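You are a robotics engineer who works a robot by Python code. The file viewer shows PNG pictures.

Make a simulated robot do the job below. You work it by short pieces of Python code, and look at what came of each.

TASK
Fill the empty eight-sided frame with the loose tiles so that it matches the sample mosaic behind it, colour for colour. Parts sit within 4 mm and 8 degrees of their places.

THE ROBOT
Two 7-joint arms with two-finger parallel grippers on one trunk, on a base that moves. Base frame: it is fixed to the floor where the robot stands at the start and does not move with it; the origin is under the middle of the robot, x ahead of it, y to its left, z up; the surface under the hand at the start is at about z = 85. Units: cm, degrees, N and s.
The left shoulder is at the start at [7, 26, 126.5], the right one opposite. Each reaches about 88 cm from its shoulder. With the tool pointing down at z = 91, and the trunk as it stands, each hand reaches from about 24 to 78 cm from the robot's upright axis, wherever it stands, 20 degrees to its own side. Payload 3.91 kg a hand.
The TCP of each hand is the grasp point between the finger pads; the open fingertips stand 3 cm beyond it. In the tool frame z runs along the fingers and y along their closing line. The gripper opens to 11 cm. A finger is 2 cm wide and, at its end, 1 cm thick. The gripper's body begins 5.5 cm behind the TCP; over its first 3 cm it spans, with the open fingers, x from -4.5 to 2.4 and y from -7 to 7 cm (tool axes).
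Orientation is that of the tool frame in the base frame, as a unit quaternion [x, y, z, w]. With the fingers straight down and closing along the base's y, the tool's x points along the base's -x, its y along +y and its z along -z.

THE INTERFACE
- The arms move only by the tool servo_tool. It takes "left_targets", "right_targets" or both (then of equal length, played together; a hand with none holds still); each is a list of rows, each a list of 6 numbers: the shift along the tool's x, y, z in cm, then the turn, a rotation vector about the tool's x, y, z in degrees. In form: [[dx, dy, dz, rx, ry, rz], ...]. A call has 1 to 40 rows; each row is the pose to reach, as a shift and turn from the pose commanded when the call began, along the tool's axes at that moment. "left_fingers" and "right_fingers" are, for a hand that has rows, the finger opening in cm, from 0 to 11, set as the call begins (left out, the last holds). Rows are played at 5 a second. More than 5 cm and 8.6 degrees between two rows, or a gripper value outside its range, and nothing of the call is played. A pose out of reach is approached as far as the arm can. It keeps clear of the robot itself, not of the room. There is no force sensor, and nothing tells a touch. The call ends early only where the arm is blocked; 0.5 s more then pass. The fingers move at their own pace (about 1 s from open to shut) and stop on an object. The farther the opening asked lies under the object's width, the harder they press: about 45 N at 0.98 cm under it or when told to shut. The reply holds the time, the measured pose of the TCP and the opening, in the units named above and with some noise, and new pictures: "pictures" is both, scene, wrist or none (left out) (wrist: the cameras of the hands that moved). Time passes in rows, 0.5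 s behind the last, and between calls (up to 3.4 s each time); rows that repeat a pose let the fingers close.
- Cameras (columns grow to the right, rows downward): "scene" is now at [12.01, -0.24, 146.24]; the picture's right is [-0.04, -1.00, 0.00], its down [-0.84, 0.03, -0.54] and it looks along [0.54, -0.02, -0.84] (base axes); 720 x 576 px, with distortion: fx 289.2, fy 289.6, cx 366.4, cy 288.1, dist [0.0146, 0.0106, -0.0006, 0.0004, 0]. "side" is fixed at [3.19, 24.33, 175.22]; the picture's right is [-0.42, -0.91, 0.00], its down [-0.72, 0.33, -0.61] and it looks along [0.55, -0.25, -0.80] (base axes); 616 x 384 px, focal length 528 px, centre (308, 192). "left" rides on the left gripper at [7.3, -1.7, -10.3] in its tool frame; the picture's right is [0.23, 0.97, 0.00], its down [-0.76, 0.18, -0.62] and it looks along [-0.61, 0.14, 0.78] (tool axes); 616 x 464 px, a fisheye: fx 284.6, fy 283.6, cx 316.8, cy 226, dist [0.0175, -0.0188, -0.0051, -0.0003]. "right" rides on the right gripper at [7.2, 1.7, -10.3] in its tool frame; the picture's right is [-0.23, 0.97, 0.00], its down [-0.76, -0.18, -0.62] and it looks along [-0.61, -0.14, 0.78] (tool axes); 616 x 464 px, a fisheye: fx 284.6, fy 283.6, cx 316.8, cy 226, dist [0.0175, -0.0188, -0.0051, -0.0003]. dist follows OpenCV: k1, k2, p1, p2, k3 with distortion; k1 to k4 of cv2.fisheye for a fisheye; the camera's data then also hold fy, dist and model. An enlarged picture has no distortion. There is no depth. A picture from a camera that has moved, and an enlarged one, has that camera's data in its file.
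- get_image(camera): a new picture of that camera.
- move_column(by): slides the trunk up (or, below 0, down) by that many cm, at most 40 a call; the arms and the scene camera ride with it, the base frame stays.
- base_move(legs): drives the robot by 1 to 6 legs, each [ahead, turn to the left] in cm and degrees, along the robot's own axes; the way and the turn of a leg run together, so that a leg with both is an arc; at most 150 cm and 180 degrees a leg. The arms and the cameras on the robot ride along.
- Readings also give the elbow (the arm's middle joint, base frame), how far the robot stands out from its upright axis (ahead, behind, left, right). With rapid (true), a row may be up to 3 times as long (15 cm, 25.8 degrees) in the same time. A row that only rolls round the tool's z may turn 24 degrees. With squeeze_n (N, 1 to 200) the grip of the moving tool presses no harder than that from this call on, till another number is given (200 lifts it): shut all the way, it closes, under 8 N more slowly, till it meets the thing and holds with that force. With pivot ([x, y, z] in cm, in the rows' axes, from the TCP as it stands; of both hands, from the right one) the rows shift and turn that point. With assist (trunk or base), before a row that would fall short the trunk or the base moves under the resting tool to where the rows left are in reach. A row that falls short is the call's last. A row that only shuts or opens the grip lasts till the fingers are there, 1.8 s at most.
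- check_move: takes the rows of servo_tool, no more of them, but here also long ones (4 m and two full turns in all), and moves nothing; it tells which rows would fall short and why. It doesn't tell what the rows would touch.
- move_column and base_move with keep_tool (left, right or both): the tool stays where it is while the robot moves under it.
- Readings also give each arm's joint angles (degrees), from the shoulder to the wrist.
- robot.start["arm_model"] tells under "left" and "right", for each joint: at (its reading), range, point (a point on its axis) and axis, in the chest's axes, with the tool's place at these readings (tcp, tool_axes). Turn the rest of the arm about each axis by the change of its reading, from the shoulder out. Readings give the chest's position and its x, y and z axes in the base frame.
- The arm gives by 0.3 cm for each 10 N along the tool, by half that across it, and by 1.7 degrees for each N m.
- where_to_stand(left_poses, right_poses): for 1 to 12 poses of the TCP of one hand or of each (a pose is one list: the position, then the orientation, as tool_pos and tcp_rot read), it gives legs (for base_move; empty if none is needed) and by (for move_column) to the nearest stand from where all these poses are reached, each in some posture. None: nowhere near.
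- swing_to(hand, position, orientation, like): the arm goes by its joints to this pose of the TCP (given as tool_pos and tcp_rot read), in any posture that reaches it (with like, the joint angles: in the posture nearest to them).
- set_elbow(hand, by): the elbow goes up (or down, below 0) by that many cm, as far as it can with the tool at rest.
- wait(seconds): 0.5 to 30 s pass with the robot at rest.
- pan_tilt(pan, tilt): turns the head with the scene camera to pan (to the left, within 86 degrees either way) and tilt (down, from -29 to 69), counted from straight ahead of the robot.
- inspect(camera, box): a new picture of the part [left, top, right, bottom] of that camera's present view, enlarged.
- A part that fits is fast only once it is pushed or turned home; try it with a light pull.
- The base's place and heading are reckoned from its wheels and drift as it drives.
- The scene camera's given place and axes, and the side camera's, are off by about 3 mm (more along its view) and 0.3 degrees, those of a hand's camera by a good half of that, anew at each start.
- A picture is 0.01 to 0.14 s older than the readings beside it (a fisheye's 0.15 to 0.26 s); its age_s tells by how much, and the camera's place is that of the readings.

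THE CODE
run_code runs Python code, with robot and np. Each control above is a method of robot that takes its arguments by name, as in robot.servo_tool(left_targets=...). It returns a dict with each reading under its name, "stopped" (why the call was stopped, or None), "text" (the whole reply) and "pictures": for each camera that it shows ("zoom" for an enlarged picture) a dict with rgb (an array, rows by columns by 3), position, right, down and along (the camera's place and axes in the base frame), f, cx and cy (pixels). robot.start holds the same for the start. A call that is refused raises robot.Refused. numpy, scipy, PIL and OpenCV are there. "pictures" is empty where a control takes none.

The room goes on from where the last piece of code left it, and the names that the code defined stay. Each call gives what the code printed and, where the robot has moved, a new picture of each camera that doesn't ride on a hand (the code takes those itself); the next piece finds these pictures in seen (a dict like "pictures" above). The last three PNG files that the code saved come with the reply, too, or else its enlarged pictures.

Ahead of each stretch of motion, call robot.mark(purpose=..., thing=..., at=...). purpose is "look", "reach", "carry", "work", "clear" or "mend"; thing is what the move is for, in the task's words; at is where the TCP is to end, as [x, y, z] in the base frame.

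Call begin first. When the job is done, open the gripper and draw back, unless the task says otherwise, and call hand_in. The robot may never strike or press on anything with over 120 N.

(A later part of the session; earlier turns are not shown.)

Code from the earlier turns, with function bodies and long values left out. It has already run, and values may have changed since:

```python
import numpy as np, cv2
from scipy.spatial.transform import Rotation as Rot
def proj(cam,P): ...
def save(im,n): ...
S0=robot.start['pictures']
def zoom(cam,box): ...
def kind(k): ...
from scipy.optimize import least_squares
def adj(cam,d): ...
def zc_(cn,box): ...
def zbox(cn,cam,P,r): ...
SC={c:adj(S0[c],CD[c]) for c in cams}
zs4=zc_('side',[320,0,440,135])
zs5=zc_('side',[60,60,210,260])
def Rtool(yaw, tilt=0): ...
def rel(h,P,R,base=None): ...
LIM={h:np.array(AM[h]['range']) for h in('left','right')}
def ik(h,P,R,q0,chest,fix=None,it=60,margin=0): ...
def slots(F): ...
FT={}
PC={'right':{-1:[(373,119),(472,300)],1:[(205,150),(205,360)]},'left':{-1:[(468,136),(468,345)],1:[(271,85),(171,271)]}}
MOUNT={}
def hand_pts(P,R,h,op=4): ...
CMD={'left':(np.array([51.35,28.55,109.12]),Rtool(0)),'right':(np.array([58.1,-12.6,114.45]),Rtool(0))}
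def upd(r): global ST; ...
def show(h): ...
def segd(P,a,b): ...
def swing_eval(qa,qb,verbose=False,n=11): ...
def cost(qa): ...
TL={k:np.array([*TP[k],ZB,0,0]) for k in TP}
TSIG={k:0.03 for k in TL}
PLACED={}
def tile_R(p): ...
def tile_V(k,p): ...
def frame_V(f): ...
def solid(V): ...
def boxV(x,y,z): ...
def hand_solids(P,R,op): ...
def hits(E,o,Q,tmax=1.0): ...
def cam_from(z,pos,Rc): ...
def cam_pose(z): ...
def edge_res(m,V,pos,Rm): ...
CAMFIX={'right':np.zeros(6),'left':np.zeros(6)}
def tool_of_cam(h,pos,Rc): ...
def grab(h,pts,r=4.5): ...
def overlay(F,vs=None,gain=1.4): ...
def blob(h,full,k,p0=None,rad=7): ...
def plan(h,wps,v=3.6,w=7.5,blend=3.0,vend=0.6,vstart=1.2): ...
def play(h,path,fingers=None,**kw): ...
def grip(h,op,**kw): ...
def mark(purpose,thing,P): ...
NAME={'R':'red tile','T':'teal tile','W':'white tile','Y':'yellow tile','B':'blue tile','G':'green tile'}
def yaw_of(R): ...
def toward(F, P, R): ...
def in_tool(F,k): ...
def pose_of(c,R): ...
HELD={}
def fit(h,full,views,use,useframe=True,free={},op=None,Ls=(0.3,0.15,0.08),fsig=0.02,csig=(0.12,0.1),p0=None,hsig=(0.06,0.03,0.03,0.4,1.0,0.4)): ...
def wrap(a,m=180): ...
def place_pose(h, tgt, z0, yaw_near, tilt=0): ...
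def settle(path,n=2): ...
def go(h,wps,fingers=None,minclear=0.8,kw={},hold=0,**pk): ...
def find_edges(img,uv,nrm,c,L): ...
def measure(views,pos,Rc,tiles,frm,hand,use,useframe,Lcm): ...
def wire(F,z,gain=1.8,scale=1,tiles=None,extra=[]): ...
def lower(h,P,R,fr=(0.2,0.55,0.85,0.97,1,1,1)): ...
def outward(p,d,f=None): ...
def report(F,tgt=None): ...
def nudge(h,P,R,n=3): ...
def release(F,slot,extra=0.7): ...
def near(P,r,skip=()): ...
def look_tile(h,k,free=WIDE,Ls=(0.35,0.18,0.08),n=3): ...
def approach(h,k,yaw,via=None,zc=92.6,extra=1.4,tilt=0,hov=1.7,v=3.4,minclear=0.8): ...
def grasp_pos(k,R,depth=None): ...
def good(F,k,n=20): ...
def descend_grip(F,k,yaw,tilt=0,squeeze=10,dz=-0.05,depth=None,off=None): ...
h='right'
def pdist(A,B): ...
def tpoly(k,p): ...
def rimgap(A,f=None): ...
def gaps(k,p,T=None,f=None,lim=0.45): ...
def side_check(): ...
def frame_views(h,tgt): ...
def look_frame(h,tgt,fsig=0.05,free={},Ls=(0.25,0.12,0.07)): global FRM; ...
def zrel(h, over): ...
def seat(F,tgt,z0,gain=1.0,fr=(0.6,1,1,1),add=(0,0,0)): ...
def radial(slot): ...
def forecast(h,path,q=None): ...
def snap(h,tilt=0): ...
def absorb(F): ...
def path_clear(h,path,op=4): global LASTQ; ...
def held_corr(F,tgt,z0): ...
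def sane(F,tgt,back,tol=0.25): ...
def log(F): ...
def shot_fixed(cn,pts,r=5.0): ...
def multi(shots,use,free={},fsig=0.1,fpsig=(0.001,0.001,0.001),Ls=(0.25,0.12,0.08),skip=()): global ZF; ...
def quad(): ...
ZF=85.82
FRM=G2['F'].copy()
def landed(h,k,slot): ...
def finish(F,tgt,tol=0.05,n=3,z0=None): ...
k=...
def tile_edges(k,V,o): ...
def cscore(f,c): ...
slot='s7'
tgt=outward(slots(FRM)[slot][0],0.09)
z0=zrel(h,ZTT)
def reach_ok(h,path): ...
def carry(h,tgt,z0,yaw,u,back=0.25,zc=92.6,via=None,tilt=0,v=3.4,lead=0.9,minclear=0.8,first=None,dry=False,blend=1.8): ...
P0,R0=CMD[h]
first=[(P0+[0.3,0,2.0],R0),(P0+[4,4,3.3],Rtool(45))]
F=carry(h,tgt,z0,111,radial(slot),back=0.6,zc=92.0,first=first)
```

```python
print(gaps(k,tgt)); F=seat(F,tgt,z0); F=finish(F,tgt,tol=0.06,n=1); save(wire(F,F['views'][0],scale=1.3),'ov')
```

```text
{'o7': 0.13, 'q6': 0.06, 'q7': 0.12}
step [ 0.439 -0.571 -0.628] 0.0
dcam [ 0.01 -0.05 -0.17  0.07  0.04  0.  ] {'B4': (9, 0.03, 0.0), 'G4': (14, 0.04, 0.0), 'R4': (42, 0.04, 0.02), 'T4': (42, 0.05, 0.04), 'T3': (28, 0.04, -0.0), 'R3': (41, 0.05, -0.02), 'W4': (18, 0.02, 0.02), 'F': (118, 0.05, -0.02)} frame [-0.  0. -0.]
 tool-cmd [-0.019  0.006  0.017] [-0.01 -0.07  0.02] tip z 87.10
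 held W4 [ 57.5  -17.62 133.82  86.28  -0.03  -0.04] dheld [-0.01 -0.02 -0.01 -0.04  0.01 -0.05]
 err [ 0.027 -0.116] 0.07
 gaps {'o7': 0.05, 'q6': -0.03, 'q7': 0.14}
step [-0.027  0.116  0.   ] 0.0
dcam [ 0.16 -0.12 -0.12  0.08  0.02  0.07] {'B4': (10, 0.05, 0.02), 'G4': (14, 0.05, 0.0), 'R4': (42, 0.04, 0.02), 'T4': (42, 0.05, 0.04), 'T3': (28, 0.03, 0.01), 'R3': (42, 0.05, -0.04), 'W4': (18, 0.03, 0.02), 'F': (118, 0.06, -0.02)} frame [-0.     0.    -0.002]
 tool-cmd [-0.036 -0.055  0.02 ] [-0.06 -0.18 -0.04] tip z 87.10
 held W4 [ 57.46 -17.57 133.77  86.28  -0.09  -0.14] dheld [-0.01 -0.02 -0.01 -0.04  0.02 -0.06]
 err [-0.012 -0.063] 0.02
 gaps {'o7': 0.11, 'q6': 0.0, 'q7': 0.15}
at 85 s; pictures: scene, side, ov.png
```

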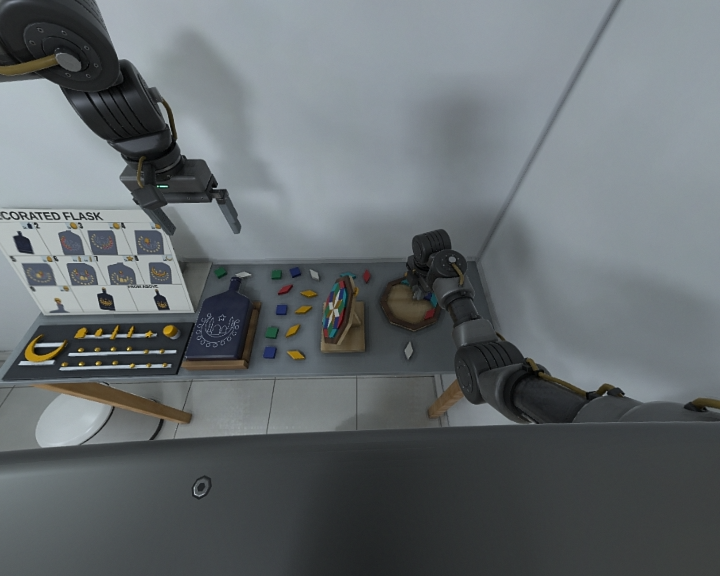

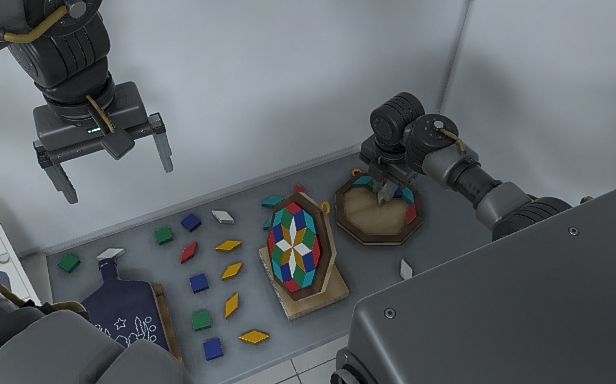

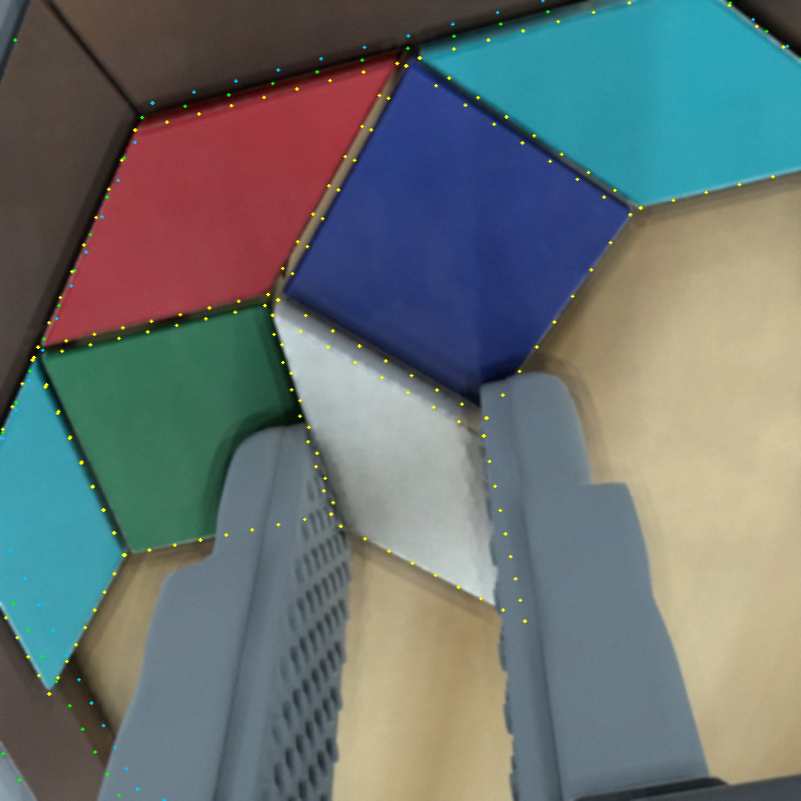

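```python
release(F,slot); F=landed(h,k,slot); save(wire(F,F['views'][0]),'ov')
def to_robot(P,R,base):
    Rb=Rot.from_euler('z',base[2],degrees=True).inv(); return Rb.apply(np.array(P,float)-[base[0],base[1],0]),Rb*R
def best_post(h,P,R,base,cz,j3s=(-145,-135,-120,-105,-90)):
    Pr,Rr=to_robot(P,R,base); best=None
    for j3 in j3s:
        q,e,pts=ik(h,Pr,Rr,[100,20,j3,70,-50,10,np.clip(150,-170,170)],np.array([0,0,cz]),fix=2,it=50)
        if e>0.05:
            q,e,pts=ik(h,Pr,Rr,[100,20,j3,70,-50,10,-60],np.array([0,0,cz]),fix=2,it=50)
        if e<0.05:
            m=np.minimum(q-LIM[h][:,0],LIM[h][:,1]-q)[:6].min()
            if best is None or m>best[0]: best=(m,q,pts)
    return best
pts2={'q5':(53.4,-20.1,89.5),'s0':(58.3,-15.5,89.5),'q0':(60.2,-13.6,89.5),'q5up':(53.4,-20.1,94),'W3':(40,-13,88.6),'R2':(65.6,-2.2,88.6),'G1':(68.7,45.4,88.6),'Y4':(39.9,18.1,88.6),'B3':(40.9,25.4,88.6),'over':(48,5,112)}
for base,cz in [((0,0,-25),130),((0,0,-30),130),((0,0,-35),130),((0,0,-30),135),((5,0,-30),135),((5,0,-25),135)]:
    print(base,cz)
    for nm,P in pts2.items():
        b=best_post('left',P,Rtool(-20),base,cz); print('   ',nm,None if b is None else (round(b[0]),b[1].round(),b[2][3].round()))
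```

```text
landed W4 [-0.08 -0.04 -0.1 ] (33, 0.05, -0.02) vs slot [-0.03 -0.16] {'o7': 0.17, 'q6': -0.03, 'q7': 0.24}
(0, 0, -25) 130
    q5 (20, array([  87.,   -3., -120.,   66.,  -61.,    9.,  166.]), array([ 45.,  22., 127.]))
    s0 (23, array([  87.,    4., -120.,   65.,  -61.,   10.,  159.]), array([ 45.,  26., 127.]))
    q0 (23, array([  87.,    7., -120.,   64.,  -61.,   10.,  156.]), array([ 45.,  28., 127.]))
    q5up (22, array([  93.,   -1., -120.,   71.,  -62.,   12.,  170.]), array([ 45.,  22., 130.]))
    W3 (23, array([  88.,    3., -120.,  103.,  -61.,   -9., -166.]), array([ 45.,  25., 127.]))
    R2 (24, array([  87.,   21., -120.,   68.,  -60.,    8.,  145.]), array([ 43.,  37., 126.]))
    G1 (27, array([  83.,   66., -120.,   55.,  -57.,   17.,   90.]), array([ 24.,  59., 126.]))
    Y4 (7, array([  88.,   51., -135.,  137.,  -55.,  -33.,  171.]), array([ 33.,  54., 127.]))
    B3 (9, array([  89.,   69., -135.,  135.,  -54.,  -31.,  151.]), array([ 23.,  60., 128.]))
    over None
(0, 0, -30) 130
    q5 (24, array([  88.,    5., -120.,   74.,  -60.,    6.,  171.]), array([ 45.,  27., 127.]))
    s0 (24, array([  88.,   12., -120.,   73.,  -60.,    7.,  163.]), array([ 44.,  31., 127.]))
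    q0 (24, array([  88.,   15., -120.,   73.,  -60.,    7.,  160.]), array([ 44.,  33., 127.]))
    q5up (10, array([  87.,    9., -105.,   76.,  -74.,    1.,  168.]), array([ 45.,  29., 127.]))
    W3 (22, array([  87.,    8., -120.,  108.,  -62.,  -12., -162.]), array([ 45.,  29., 127.]))
    R2 (25, array([  87.,   30., -120.,   76.,  -59.,    5.,  148.]), array([ 41.,  42., 127.]))
    G1 (27, array([  82.,   74., -120.,   59.,  -56.,   16.,   90.]), array([ 19.,  62., 127.]))
    Y4 (4, array([  86.,   58., -135.,  140.,  -55.,  -37.,  171.]), array([ 29.,  57., 126.]))
    B3 (7, array([  87.,   78., -135.,  137.,  -54.,  -33.,  148.]), array([ 17.,  62., 127.]))
    over (8, array([ 134.,   38., -135.,  136.,  -56.,   14., -171.]), array([ 31.,  47., 150.]))
(0, 0, -35) 130
    q5 (12, array([  82.,   15., -105.,   78.,  -72.,   -5.,  169.]), array([ 44.,  33., 124.]))
    s0 (24, array([  89.,   20., -120.,   81.,  -60.,    4.,  167.]), array([ 43.,  36., 128.]))
    q0 (24, array([  89.,   23., -120.,   80.,  -60.,    4.,  164.]), array([ 43.,  38., 128.]))
    q5up (2, array([ 105.,    4., -145.,   90.,  -36.,   16., -169.]), array([ 44.,  27., 138.]))
    W3 (22, array([  87.,   14., -120.,  113.,  -62.,  -15., -159.]), array([ 44.,  33., 126.]))
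    R2 (25, array([  88.,   38., -120.,   82.,  -59.,    2.,  150.]), array([ 38.,  47., 127.]))
    G1 (27, array([  81.,   82., -120.,   62.,  -54.,   16.,   90.]), array([ 14.,  63., 127.]))
    Y4 (2, array([  83.,   66., -135.,  142.,  -55.,  -40.,  169.]), array([ 24.,  60., 126.]))
    B3 (6, array([  85.,   87., -135.,  138.,  -52.,  -35.,  144.]), array([ 11.,  64., 127.]))
    over (3, array([ 136.,   45., -135.,  141.,  -61.,   13., -169.]), array([ 28.,  51., 149.]))
(0, 0, -30) 135
    q5 (25, array([  82.,    4., -120.,   67.,  -59.,    4.,  166.]), array([ 44.,  26., 128.]))
    s0 (26, array([  82.,   10., -120.,   66.,  -58.,    5.,  159.]), array([ 44.,  30., 128.]))
    q0 (26, array([  82.,   13., -120.,   65.,  -58.,    5.,  156.]), array([ 44.,  32., 128.]))
    q5up (24, array([  88.,    5., -120.,   73.,  -60.,    6.,  171.]), array([ 45.,  27., 132.]))
    W3 (23, array([  80.,    8., -120.,  101.,  -61.,  -16., -168.]), array([ 44.,  29., 127.]))
    R2 (27, array([  81.,   28., -120.,   69.,  -55.,    4.,  145.]), array([ 41.,  41., 128.]))
    G1 (31, array([  64.,   70., -105.,   50.,  -53.,   17.,   87.]), array([ 21.,  61., 128.]))
    Y4 (13, array([ 47.,  63., -90., 131., -71., -39., 161.]), array([ 21.,  58., 121.]))
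    B3 (15, array([ 41.,  77., -90., 129., -55., -36., 140.]), array([ 15.,  62., 126.]))
    over (8, array([ 125.,   38., -135.,  136.,  -56.,    5., -171.]), array([ 34.,  47., 151.]))
(5, 0, -30) 135
    q5 (14, array([  75.,    6., -105.,   74.,  -70.,  -10.,  168.]), array([ 43.,  27., 124.]))
    s0 (26, array([  83.,   11., -120.,   78.,  -58.,   -1.,  169.]), array([ 44.,  31., 129.]))
    q0 (26, array([  83.,   14., -120.,   78.,  -58.,   -1.,  166.]), array([ 44.,  32., 129.]))
    q5up (12, array([  95.,   -1., -135.,   86.,  -45.,    8., -172.]), array([ 45.,  23., 136.]))
    W3 (21, array([  78.,    4., -120.,  106.,  -63.,  -20., -159.]), array([ 44.,  26., 126.]))
    R2 (27, array([  82.,   30., -120.,   82.,  -55.,   -3.,  154.]), array([ 41.,  43., 129.]))
    G1 (35, array([  63.,   79., -105.,   69.,  -49.,    9.,   94.]), array([ 16.,  63., 130.]))
    Y4 (7, array([  72.,   53., -135.,  137.,  -49.,  -49.,  170.]), array([ 30.,  55., 125.]))
    B3 (9, array([  70.,   73., -135.,  135.,  -37.,  -45.,  142.]), array([ 19.,  61., 128.]))
    over None
(5, 0, -25) 135
    q5 (19, array([  81.,   -4., -120.,   69.,  -60.,    2.,  171.]), array([ 44.,  21., 128.]))
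    s0 (25, array([  82.,    4., -120.,   70.,  -59.,    2.,  165.]), array([ 44.,  26., 128.]))
    q0 (26, array([  82.,    6., -120.,   70.,  -58.,    3.,  162.]), array([ 44.,  28., 128.]))
    q5up (11, array([  80.,   -0., -105.,   72.,  -73.,   -5.,  168.]), array([ 44.,  23., 128.]))
    W3 (21, array([  79.,   -1., -120.,  102.,  -63.,  -17., -163.]), array([ 44.,  23., 126.]))
    R2 (27, array([  82.,   22., -120.,   76.,  -56.,    0.,  151.]), array([ 42.,  38., 128.]))
    G1 (31, array([  67.,   72., -105.,   65.,  -53.,    8.,   92.]), array([ 20.,  61., 129.]))
    Y4 (9, array([  75.,   46., -135.,  135.,  -51.,  -45.,  172.]), array([ 33.,  52., 126.]))
    B3 (10, array([  74.,   65., -135.,  134.,  -43.,  -42.,  147.]), array([ 23.,  59., 128.]))
    over (4, array([ 126.,   26., -135.,  140.,  -49.,    2., -163.]), array([ 37.,  41., 154.]))
at 85 s; pictures: scene, side, ov.png
```

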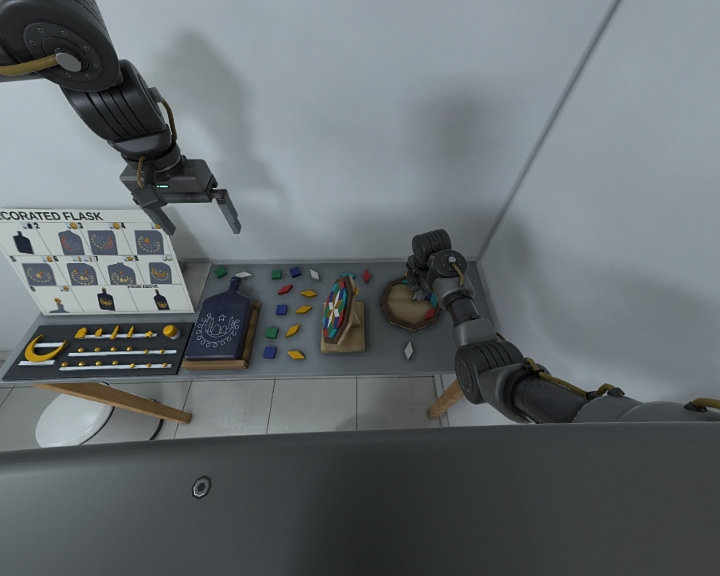

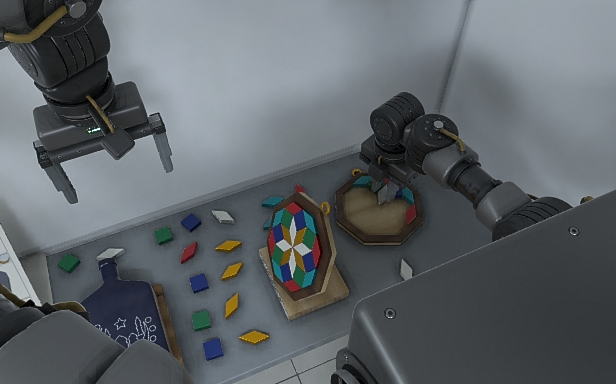

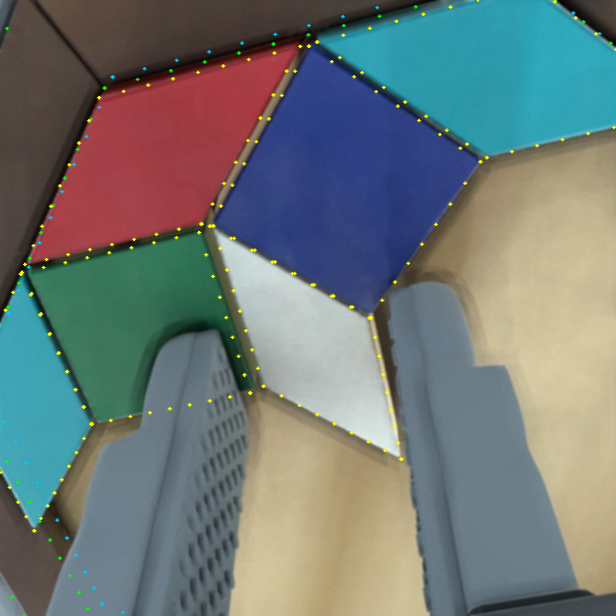

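```python
P0,R0=CMD['right']
for Pk,yk in [((26,-12,92),111),((25,-14,91),111),((28,-10,92),111)]:
    path=plan('right',[(np.r_[P0[:2],92.6],R0),(np.array([40,-16,92.3]),Rtool(yk)),(np.array(Pk,float),Rtool(yk))],blend=2)
    t=reach_ok('right',path); fc=forecast('right',path); print(Pk,len(path),t[:260]); print(path_clear('right',path))
    for q,e,pts in fc[::4]+fc[-1:]: print('   ',q.round(),round(e,2),pts[3].round(),pts[4].round())
    Q=np.r_[hand_pts(*path[-1],'right',3),fc[-1][2]]
    for a in(-10,-20,-30,-33):
        Qb=Rot.from_euler('z',a,degrees=True).apply(Q); print('   turn',a,'hand y min',Qb[:-7,1].min().round(1),'x max',Qb[:-7,0].max().round(1),'joints y min',Qb[-7:,1].min().round(1))
save(np.zeros((8,8,3),np.uint8),'n')
```

```text
(26, -12, 92) 12 every row is in reach
{'back': 9.5, 'right': 12.9, 'sample': 11.2, 'flask': 39.1, 'card': 60.9, 'elbow': 6.2, 'j5': 15.7, 'fore': 13.9}
    [ 27.  -4.  -6.  70. -10. -97. -94.] 0.0 [ 27. -23. 110.] [ 50. -20. 110.]
    [   7.   -4.  -10.  100.  -11. -107.  -91.] 0.0 [ 14. -23. 105.] [ 37. -19. 109.]
    [ -11.   -0.  -20.  118.  -12. -108.  -79.] 0.0 [  3. -25. 105.] [ 25. -17. 109.]
    [ -16.    3.  -26.  122.  -14. -107.  -71.] 0.0 [ -1. -27. 105.] [ 20. -17. 109.]
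   turn -10 hand y min -26.9 x max 29.8 joints y min -27.0
   turn -20 hand y min -30.3 x max 26.3 joints y min -26.9
   turn -30 hand y min -33.4 x max 22.8 joints y min -26.1
   turn -33 hand y min -34.1 x max 21.6 joints y min -25.7
(25, -14, 91) 13 every row is in reach
{'back': 9.5, 'right': 12.9, 'sample': 11.2, 'flask': 40.8, 'card': 60.9, 'elbow': 5.2, 'j5': 15.7, 'fore': 13.9}
    [ 27.  -4.  -6.  69. -10. -97. -94.] 0.0 [ 27. -23. 110.] [ 50. -20. 110.]
    [   8.   -4.   -9.   98.  -10. -107.  -91.] 0.0 [ 16. -23. 105.] [ 38. -19. 109.]
    [ -10.   -1.  -17.  116.  -12. -107.  -83.] 0.0 [  3. -25. 105.] [ 26. -18. 108.]
    [ -19.    4.  -24.  123.  -14. -104.  -74.] 0.0 [ -2. -28. 106.] [ 19. -19. 108.]
    [ -19.    4.  -24.  123.  -14. -104.  -74.] 0.0 [ -2. -28. 106.] [ 19. -19. 108.]
   turn -10 hand y min -28.7 x max 28.5 joints y min -27.1
   turn -20 hand y min -31.9 x max 24.7 joints y min -26.9
   turn -30 hand y min -34.6 x max 20.9 joints y min -26.1
   turn -33 hand y min -35.3 x max 19.7 joints y min -25.9
(28, -10, 92) 12 every row is in reach
{'back': 9.5, 'right': 12.9, 'sample': 10.0, 'flask': 36.8, 'card': 58.7, 'elbow': 7.4, 'j5': 15.7, 'fore': 13.9}
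    [ 27.  -4.  -6.  70. -10. -97. -94.] 0.0 [ 27. -23. 110.] [ 50. -20. 110.]
    [   7.   -4.   -9.   99.  -11. -107.  -91.] 0.0 [ 15. -23. 105.] [ 38. -19. 109.]
    [  -8.   -1.  -22.  115.  -12. -108.  -78.] 0.0 [  5. -24. 104.] [ 26. -16. 109.]
    [ -12.    2.  -29.  118.  -14. -108.  -69.] 0.0 [  2. -26. 105.] [ 22. -15. 109.]
   turn -10 hand y min -25.3 x max 32.1 joints y min -26.9
   turn -20 hand y min -29.1 x max 28.8 joints y min -26.9
   turn -30 hand y min -32.7 x max 25.5 joints y min -26.1
   turn -33 hand y min -33.5 x max 24.4 joints y min -25.7
at 85 s; pictures: scene, side, n.png
```

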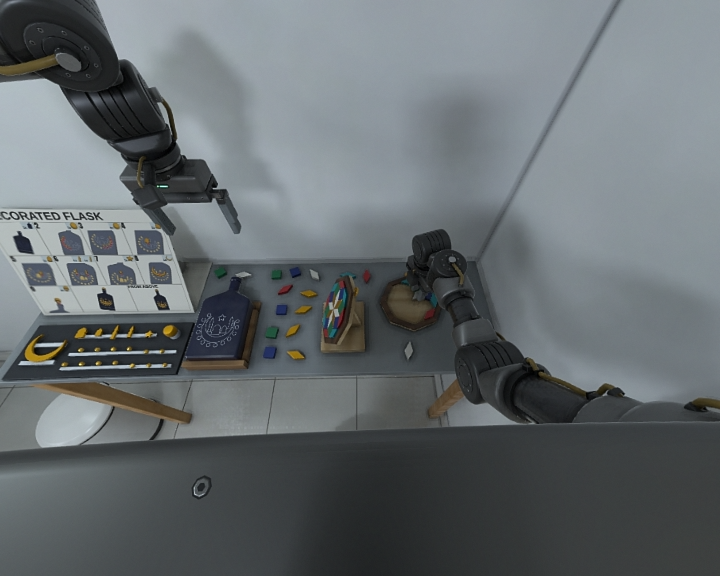

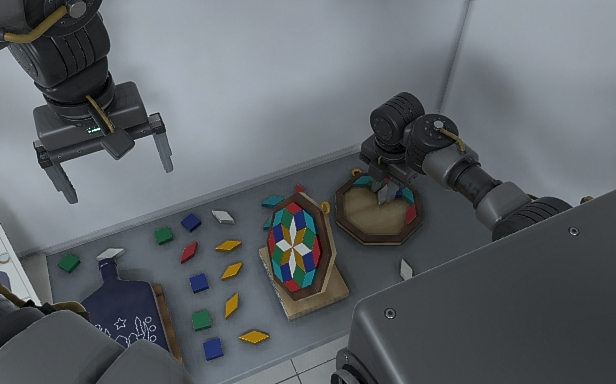

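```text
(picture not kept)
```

```python
Pk=np.array([28,-9,92.]); mark('clear','right hand',Pk)
go('right',[(np.r_[P0[:2],92.6],R0),(np.array([40,-15,92.3]),Rtool(111)),(Pk,Rtool(111))],blend=2,hold=1); show('right')
def survey(extra=[],extrapts=[],fsig=0.1,ts=0.1):
    sh=[shot_fixed('side',quad()),shot_fixed('scene',quad()+extrapts)]
    G=multi(sh,list(PLACED.values())+extra,free={j:[ts,ts,ts*10,.002,.02,.02] for j in PLACED.values()},fsig=fsig)
    print('frame',(G['F']-FRM).round(3),G['stat']); print(G['x'][6:18].round(2))
    for s,j in PLACED.items(): print(s,j,(G['T'][j][:2]-slots(G['F'])[s][0][:2]).round(2),round(wrap(G['T'][j][2]-slots(G['F'])[s][0][2],90 if kind(j)=='sq' else 180),1),gaps(j,G['T'][j],G['T'],G['F'],0.3))
    return G
G=survey(['W3','R2'],[[40,-13,85.5],[65.5,-2.2,85.5]])
z=zc_('side',zbox('side',SC['side'],[*FRM[:2],86],10)); save(wire(G['Fs'][0],z,gain=1.3,scale=1.6,tiles=list(PLACED.values())),'ov')
```

```text
t 88.3 right [27.87 -9.07 91.98] err [-0.13 -0.07 -0.02] [-0.   -0.   -0.06] open 2.7 q [-10.0, 3.4, -33.3, 117.7, -8.7, -107.6, -69.4] elbow [2.65, -26.7, 104.57] chest [0.04, -0.02, 142.35] out [56.6, 28.4, 54.5, 34.0]
frame [ 0.025 -0.029 -0.033] {'R3': (69, 0.03, 0.03), 'T3': (86, 0.02, 0.0), 'R4': (56, 0.02, -0.0), 'T4': (88, 0.04, 0.0), 'B4': (102, 0.09, 0.06), 'G4': (87, 0.04, 0.02), 'W4': (98, 0.02, -0.02), 'W3': (8, 0.77, -0.28), 'R2': (56, 0.03, 0.01), 'F': (339, 0.1, -0.02)}
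[-0.    0.   -0.    0.    0.    0.   -0.01  0.   -0.09 -0.03 -0.05  0.01]
o5 R3 [-0.1  -0.05] -0.2 {'o6': 0.19, 'rim4': -0.03, 'rim5': -0.02}
o6 T3 [-0.05 -0.09] -0.1 {'o5': 0.19, 'o7': 0.2, 'q6': 0.05, 'rim5': -0.02, 'rim6': 0.02}
o7 R4 [ 0.03 -0.06] -0.2 {'o6': 0.2, 'o0': 0.17, 'q6': 0.12, 'q7': 0.12, 's7': 0.19, 'rim6': 0.01, 'rim7': 0.02}
o0 T4 [ 0.04 -0.03] 0.0 {'o7': 0.17, 'q7': 0.1, 'rim0': 0.06, 'rim7': 0.03}
q6 B4 [-0.05 -0.13] 0.0 {'o6': 0.05, 'o7': 0.12, 'q7': 0.23, 's7': 0.08, 'rim6': 0.01}
q7 G4 [ 0.02 -0.03] 0.2 {'o7': 0.12, 'o0': 0.1, 'q6': 0.23, 's7': 0.17, 'rim7': 0.08}
s7 W4 [-0.04 -0.12] -0.3 {'o7': 0.19, 'q6': 0.08, 'q7': 0.17}
at 88 s; pictures: scene, side, ov.png
```

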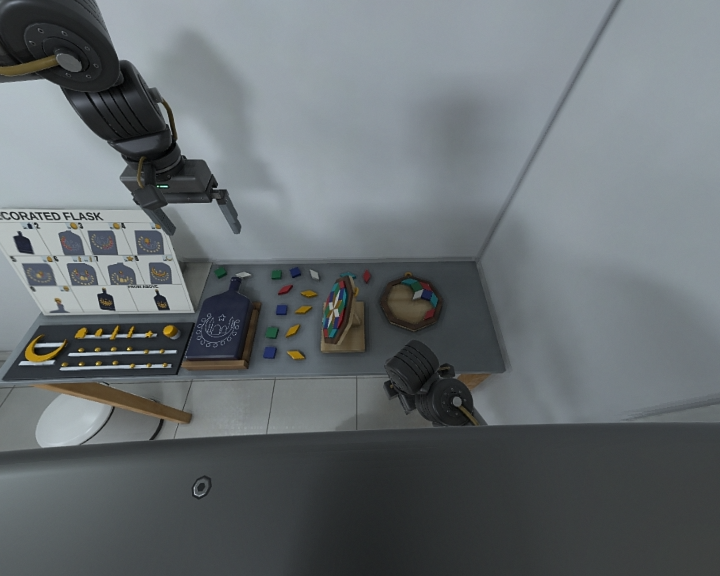

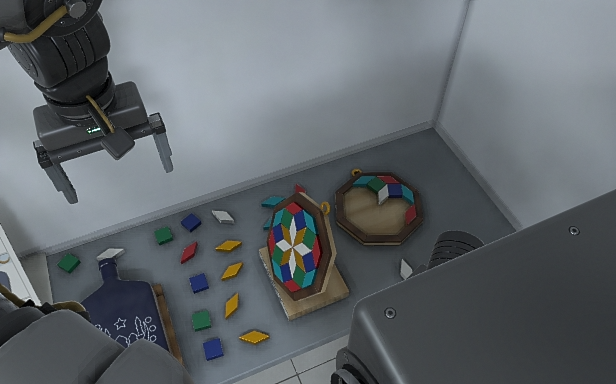

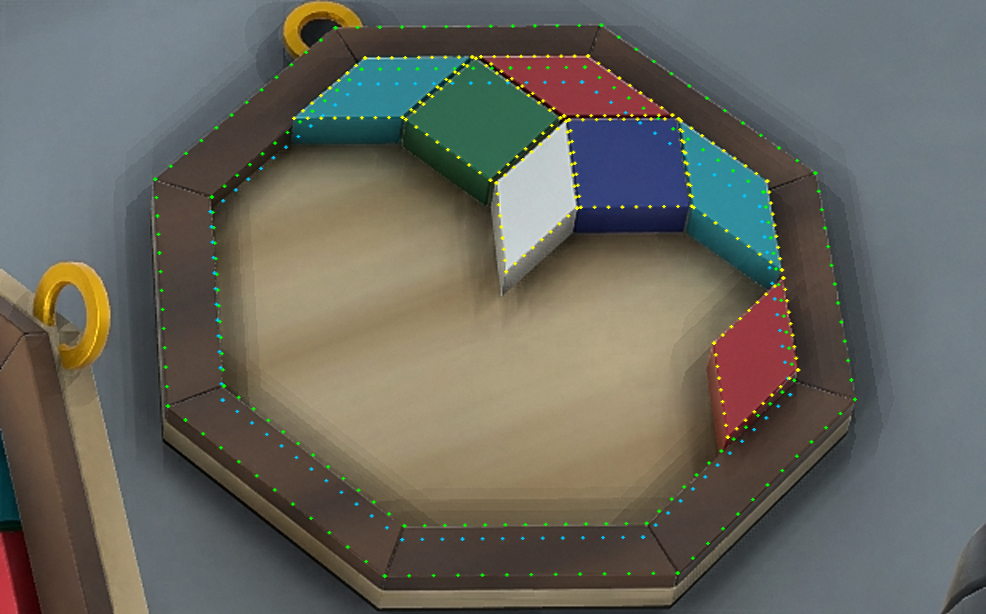

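```python
def take(G):
    global FRM
    FRM=G['F'].copy()
    for j in PLACED.values(): TL[j]=np.r_[G['T'][j][:3],ZF,0,0]; TSIG[j]=0.02
take(G)
mark('reach','red tile',[58.8,-0.9,118])
r=upd(robot.base_move(legs=[[0,-30]])); print(r['text'])
if not r['stopped']:
    r=upd(robot.move_column(by=-7)); print(r['text'])
im=robot.get_image(camera='left')['pictures']['left']; save(im['rgb'],'h')
sd=robot.get_image(camera='side')['pictures']['side']; print(sd['position'],sd['along'])
```

```text
t: 90.6
left_tool_pos: [58.78, -0.72, 124.99]
left_tcp_rot: [0.256, 0.967, 0.0, 0.0]
left_opening: 11.0
left_joint angles: [111.5, 38.3, -105.7, 105.4, -83.5, 15.6, 155.6]
left_elbow: [55.1, 22.74, 153.33]
right_tool_pos: [19.72, -21.79, 91.92]
right_tcp_rot: [-0.653, 0.758, 0.001, 0.0]
right_opening: 2.7
right_joint angles: [-10.0, 3.4, -33.2, 117.6, -8.7, -107.6, -69.5]
right_elbow: [-10.49, -24.42, 104.84]
trunk travel left (down, up): [-93.4, 0.6]
robot x, y, heading: [0.06, 0.13, -29.6]
stands out: [56.5, 28.4, 54.5, 34.0]
chest position: [0.0, -0.16, 142.34]
chest axes: [[0.8687, -0.4953, -0.0002], [0.4953, 0.8687, 0.0004], [-0.0001, -0.0004, 1.0]]
head pan, tilt: [-2.0, 57.1]
t: 92.1
left_tool_pos: [58.64, -0.6, 117.99]
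left_tcp_rot: [0.256, 0.967, 0.0, 0.001]
left_opening: 11.0
left_joint angles: [111.6, 38.4, -105.7, 105.5, -83.6, 15.7, 155.6]
left_elbow: [55.02, 22.8, 146.43]
right_tool_pos: [19.83, -21.58, 85.08]
right_tcp_rot: [-0.651, 0.759, 0.0, 0.0]
right_opening: 2.7
right_joint angles: [-10.0, 3.3, -33.1, 117.6, -8.8, -107.7, -69.4]
right_elbow: [-10.62, -24.35, 97.46]
trunk travel left (down, up): [-86.4, 7.6]
robot x, y, heading: [0.06, 0.13, -29.6]
stands out: [56.4, 28.4, 54.6, 33.9]
chest position: [0.0, 0.01, 135.47]
chest axes: [[0.8688, -0.4951, 0.0001], [0.4951, 0.8688, -0.0002], [0.0, 0.0002, 1.0]]
head pan, tilt: [-2.0, 57.1]
[  3.19  24.33 175.22] [ 0.5504 -0.2515 -0.7961]
at 92 s; pictures: scene, side, h.png
```

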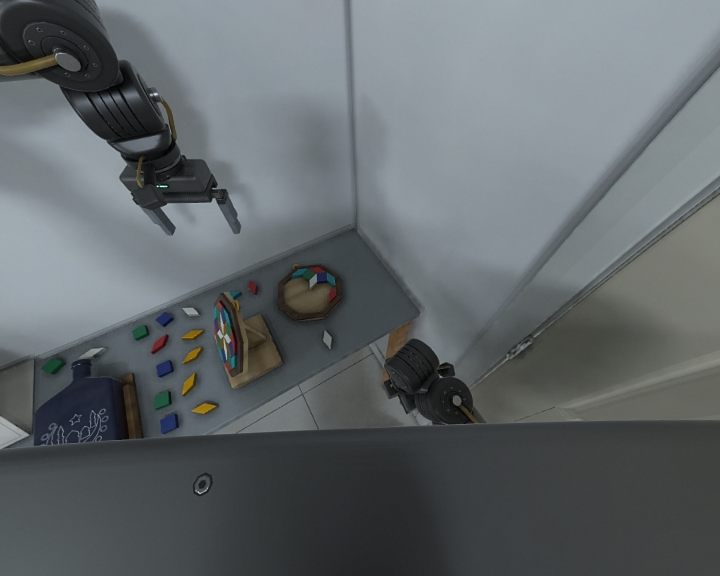

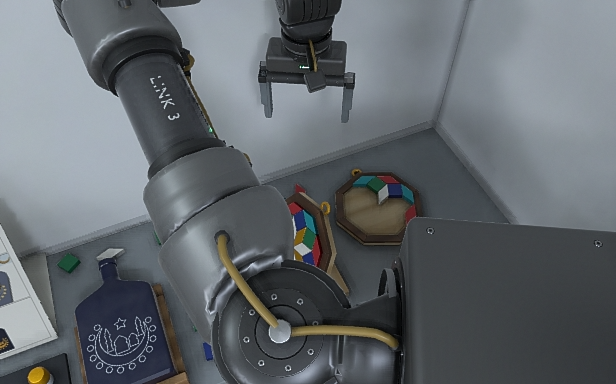

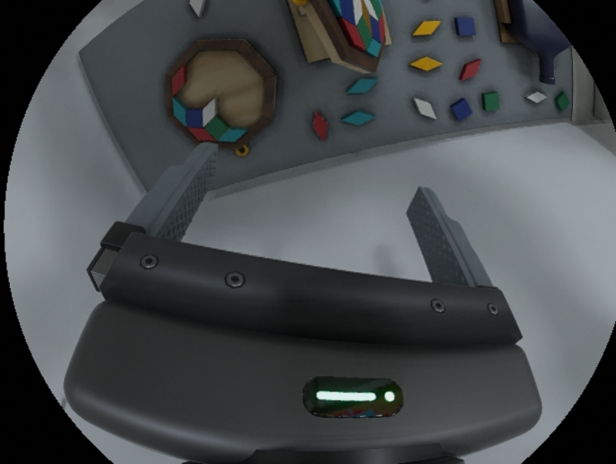

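```python
h='left'
def rr(x):
    o=[]
    for sg in(-1,1):
        c=adj(FT[h,sg],np.r_[0,0,0,x[4:7]]); c['position']=x[:3]
        o.append((proj(c,np.array([[x[3],5.53*sg,3],[-x[3],5.53*sg,3]]))-PC[h][sg]).ravel())
    return np.r_[np.concatenate(o),x[4:7]/0.2,(x[3]-0.95)/0.02,(x[:3]-[7.3,-1.7,-10.3])/.17]
s=least_squares(rr,[7.14,-1.79,-10.25,.95,0,0,0]); print(s.x.round(3),s.fun.round(1))
c=adj(FT[h,1],np.r_[0,0,0,s.x[4:7]]); MOUNT_L2=(s.x[:3].copy(),Rot.from_matrix(np.c_[c['right'],c['down'],c['along']]))
loose=[j for j in TL if j not in PLACED.values()]; print(loose)
ks=['R2','T1','T2','W2','Y1','B1','G2','R1','B2','Y2']
full,views=grab(h,[np.r_[TL[j][:2],85.5] for j in ks]+quad(),r=5)
F=fit(h,full,views,ks+list(PLACED.values()),csig=(0.6,0.5),Ls=(0.6,0.3,0.15,0.08),fsig=0.02); print(F['dcam'].round(3),F['stat'],(F['F']-FRM).round(3))
print([(j,(F['T'][j]-TL[j])[:3].round(2)) for j in ks]); print(F['tool'][0],yaw_of(F['tool'][1]),F['tool'][1].apply([0,0,1]).round(4))
save(overlay(F,[0,3,11]),'ov')
```

```text
[  7.158  -1.784 -10.243   0.958  -0.114  -0.052   0.243] [ 0.1  0.1  0.  -0.4 -0.2 -0.1  0.2  0.4 -0.6 -0.3  1.2  0.4 -0.8 -0.5  0.3]
['G1', 'W1', 'G2', 'B1', 'W2', 'R1', 'Y1', 'B2', 'Y2', 'G3', 'Y3', 'B3', 'Y4', 'T1', 'T2', 'R2', 'W3']
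[ 0.034 -0.283  0.14   0.079 -0.212 -0.091] {'R2': (42, 0.03, 0.02), 'T1': (56, 0.03, 0.03), 'T2': (56, 0.03, -0.02), 'W2': (56, 0.07, 0.07), 'Y1': (56, 0.06, 0.06), 'B1': (56, 0.03, -0.01), 'G2': (56, 0.09, 0.08), 'R1': (56, 0.02, 0.02), 'B2': (42, 0.1, 0.09), 'Y2': (42, 0.03, 0.02), 'R3': (56, 0.04, 0.01), 'T3': (42, 0.03, 0.0), 'R4': (17, 0.01, 0.0), 'T4': (42, 0.02, -0.01), 'B4': (42, 0.05, 0.04), 'G4': (42, 0.13, 0.13), 'W4': (42, 0.06, -0.06), 'F': (165, 0.06, -0.01)} [-0.019 -0.001 -0.041]
[('R2', array([ 0.03, -0.  , -0.06])), ('T1', array([-0.01, -0.01, -0.24])), ('T2', array([ 0.  , -0.  , -0.14])), ('W2', array([-0.02, -0.01, -0.09])), ('Y1', array([-0.01, -0.01,  0.13])), ('B1', array([-0.01, -0.01, -0.02])), ('G2', array([-0.01, -0.04,  0.1 ])), ('R1', array([-0.01, -0.01,  0.06])), ('B2', array([ 0.01, -0.01,  0.09])), ('Y2', array([-0.  , -0.01, -0.01]))]
[ 58.7589084   -0.6737497  118.24061931] -29.878320962684665 [ 0.0052  0.0023 -1.    ]
at 92 s; pictures: ov.png
```

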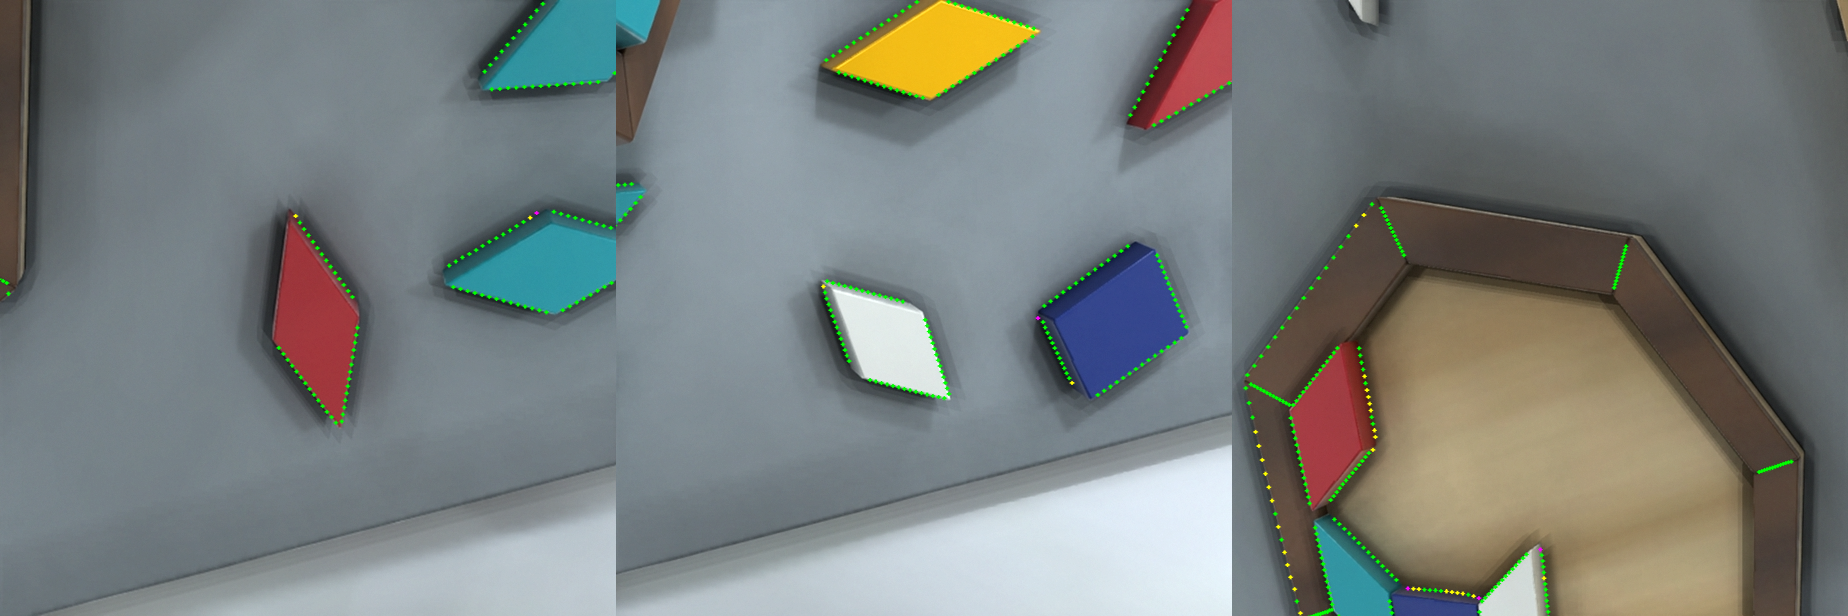

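```python
dl=np.array([-0.13,-0.14,0.13])
def rr(x):
    o=[]
    for sg in(-1,1):
        c=adj(FT[h,sg],np.r_[0,0,0,dl]); c['position']=x[:3]
        o.append((proj(c,np.array([[x[3],5.53*sg,3],[-x[3],5.53*sg,3]]))-PC[h][sg]).ravel())
    return np.concatenate(o)
s=least_squares(rr,[7.14,-1.79,-10.25,.95]); print(s.x.round(3),s.fun.round(1))
Rnom=MOUNT['left'][1]; c=adj(FT[h,1],np.r_[0,0,0,dl]); MOUNT['left']=(s.x[:3].copy(),Rot.from_matrix(np.c_[c['right'],c['down'],c['along']]))
_fit=fit
def fit(h,full,views,use,**kw):
    if h=='left' and 'p0' not in kw:
        p,R=cam_pose(full); Rt=R*Rnom.inv(); kw['p0']=(p+Rt.apply(MOUNT[h][0]-[7.3,-1.7,-10.3])+CAMFIX[h][:3],Rt*MOUNT[h][1])
    return _fit(h,full,views,use,**kw)
CAMFIX['left'][:3]=[0,-0.1,0.1]
F=fit(h,full,views,ks+list(PLACED.values()),csig=(0.3,0.3),Ls=(0.3,0.1)); print(F['dcam'].round(2),F['tool'][0].round(2),yaw_of(F['tool'][1]),F['tool'][1].apply([0,0,1]).round(4))
CMD['left']=(F['tool'][0]-[0,0,0.05],Rtool(yaw_of(F['tool'][1])))
def drawbox(im,cam,P,R,x,y,z,col,k=2):
    V=P+R.apply(boxV(x,y,z)); uv=(proj(cam,V)+.5)*k
    for a in range(8):
        for b in(1,2,4):
            if not a&b: cv2.line(im,tuple(uv[a].astype(int)),tuple(uv[a|b].astype(int)),col,1,cv2.LINE_AA)
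ims=[]
for cam,P,cy,crop in[(zs4,np.array([58.1,-12.6,114.45]),1.7,(150,40,460,330)),(zs5,np.array([51.35,28.55,109.12]),-1.7,(110,120,420,384))]:
    im=cv2.resize(np.clip(cam['rgb']*1.7,0,255).astype(np.uint8),None,fx=3,fy=3,interpolation=cv2.INTER_CUBIC)
    drawbox(im,cam,P,Rtool(0),(-2.5,2.5),(-5.8,5.8),(-10.5,-7),(0,255,0),3); drawbox(im,cam,P,Rtool(0),(-4.5,2.4),(-7,7),(-8.5,-5.5),(255,0,255),3); drawbox(im,cam,P,Rtool(0),(6.3,10.1),(cy-1.8,cy+1.8),(-13.3,-9.3),(255,255,0),3)
    im=im[crop[1]*3:crop[3]*3,crop[0]*3:crop[2]*3]; ims.append(cv2.copyMakeBorder(im,0,870-im.shape[0],0,0,0))
save(np.hstack(ims),'ov')
```

```text
[  7.174  -1.805 -10.229   0.959] [ 0.5 -1.1  0.  -1.3 -0.2  1.1 -0.3  1.3]
[-0.04 -0.03  0.11  0.04 -0.04  0.03] [ 58.76  -0.67 118.24] -29.755620287024012 [ 0.0023  0.0015 -1.    ]
at 92 s; pictures: ov.png
```

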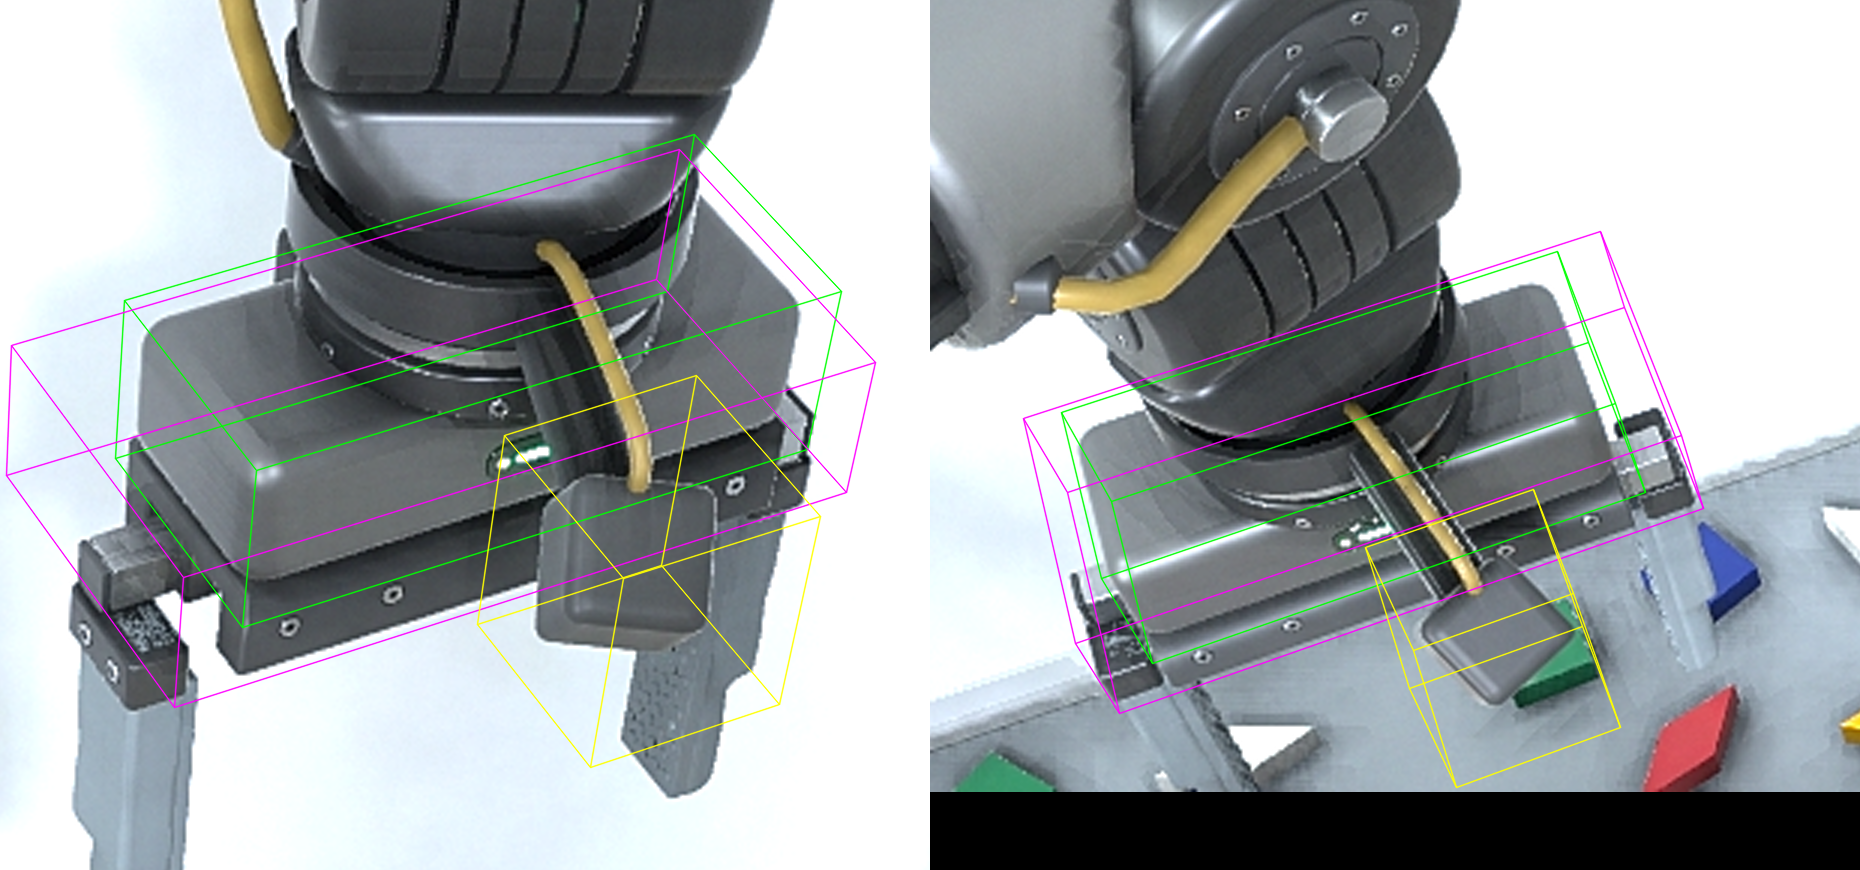

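```python
zn1=cam_from(zoom('left',[520,40,610,135]),F['pos'],F['Rc']); zn2=zc_('side',[50,225,150,300]); zn3=zc_('side',[0,190,110,384])
zn4=zoom('scene',[0,330,130,450])
save(np.hstack([zn1['rgb'],cv2.copyMakeBorder(np.vstack([zn2['rgb']]),0,232,0,0,0),cv2.copyMakeBorder(zn3['rgb'],0,232,0,0,0)]),'ov')
save(cv2.resize(S0['scene']['rgb'][130:310,0:240],None,fx=4,fy=4,interpolation=cv2.INTER_CUBIC),'ov2')
save(cv2.resize(S0['left']['rgb'][140:380,400:616],None,fx=4,fy=4,interpolation=cv2.INTER_CUBIC),'ov3')
```

```text
at 92 s; pictures: ov.png, ov2.png, ov3.png
```

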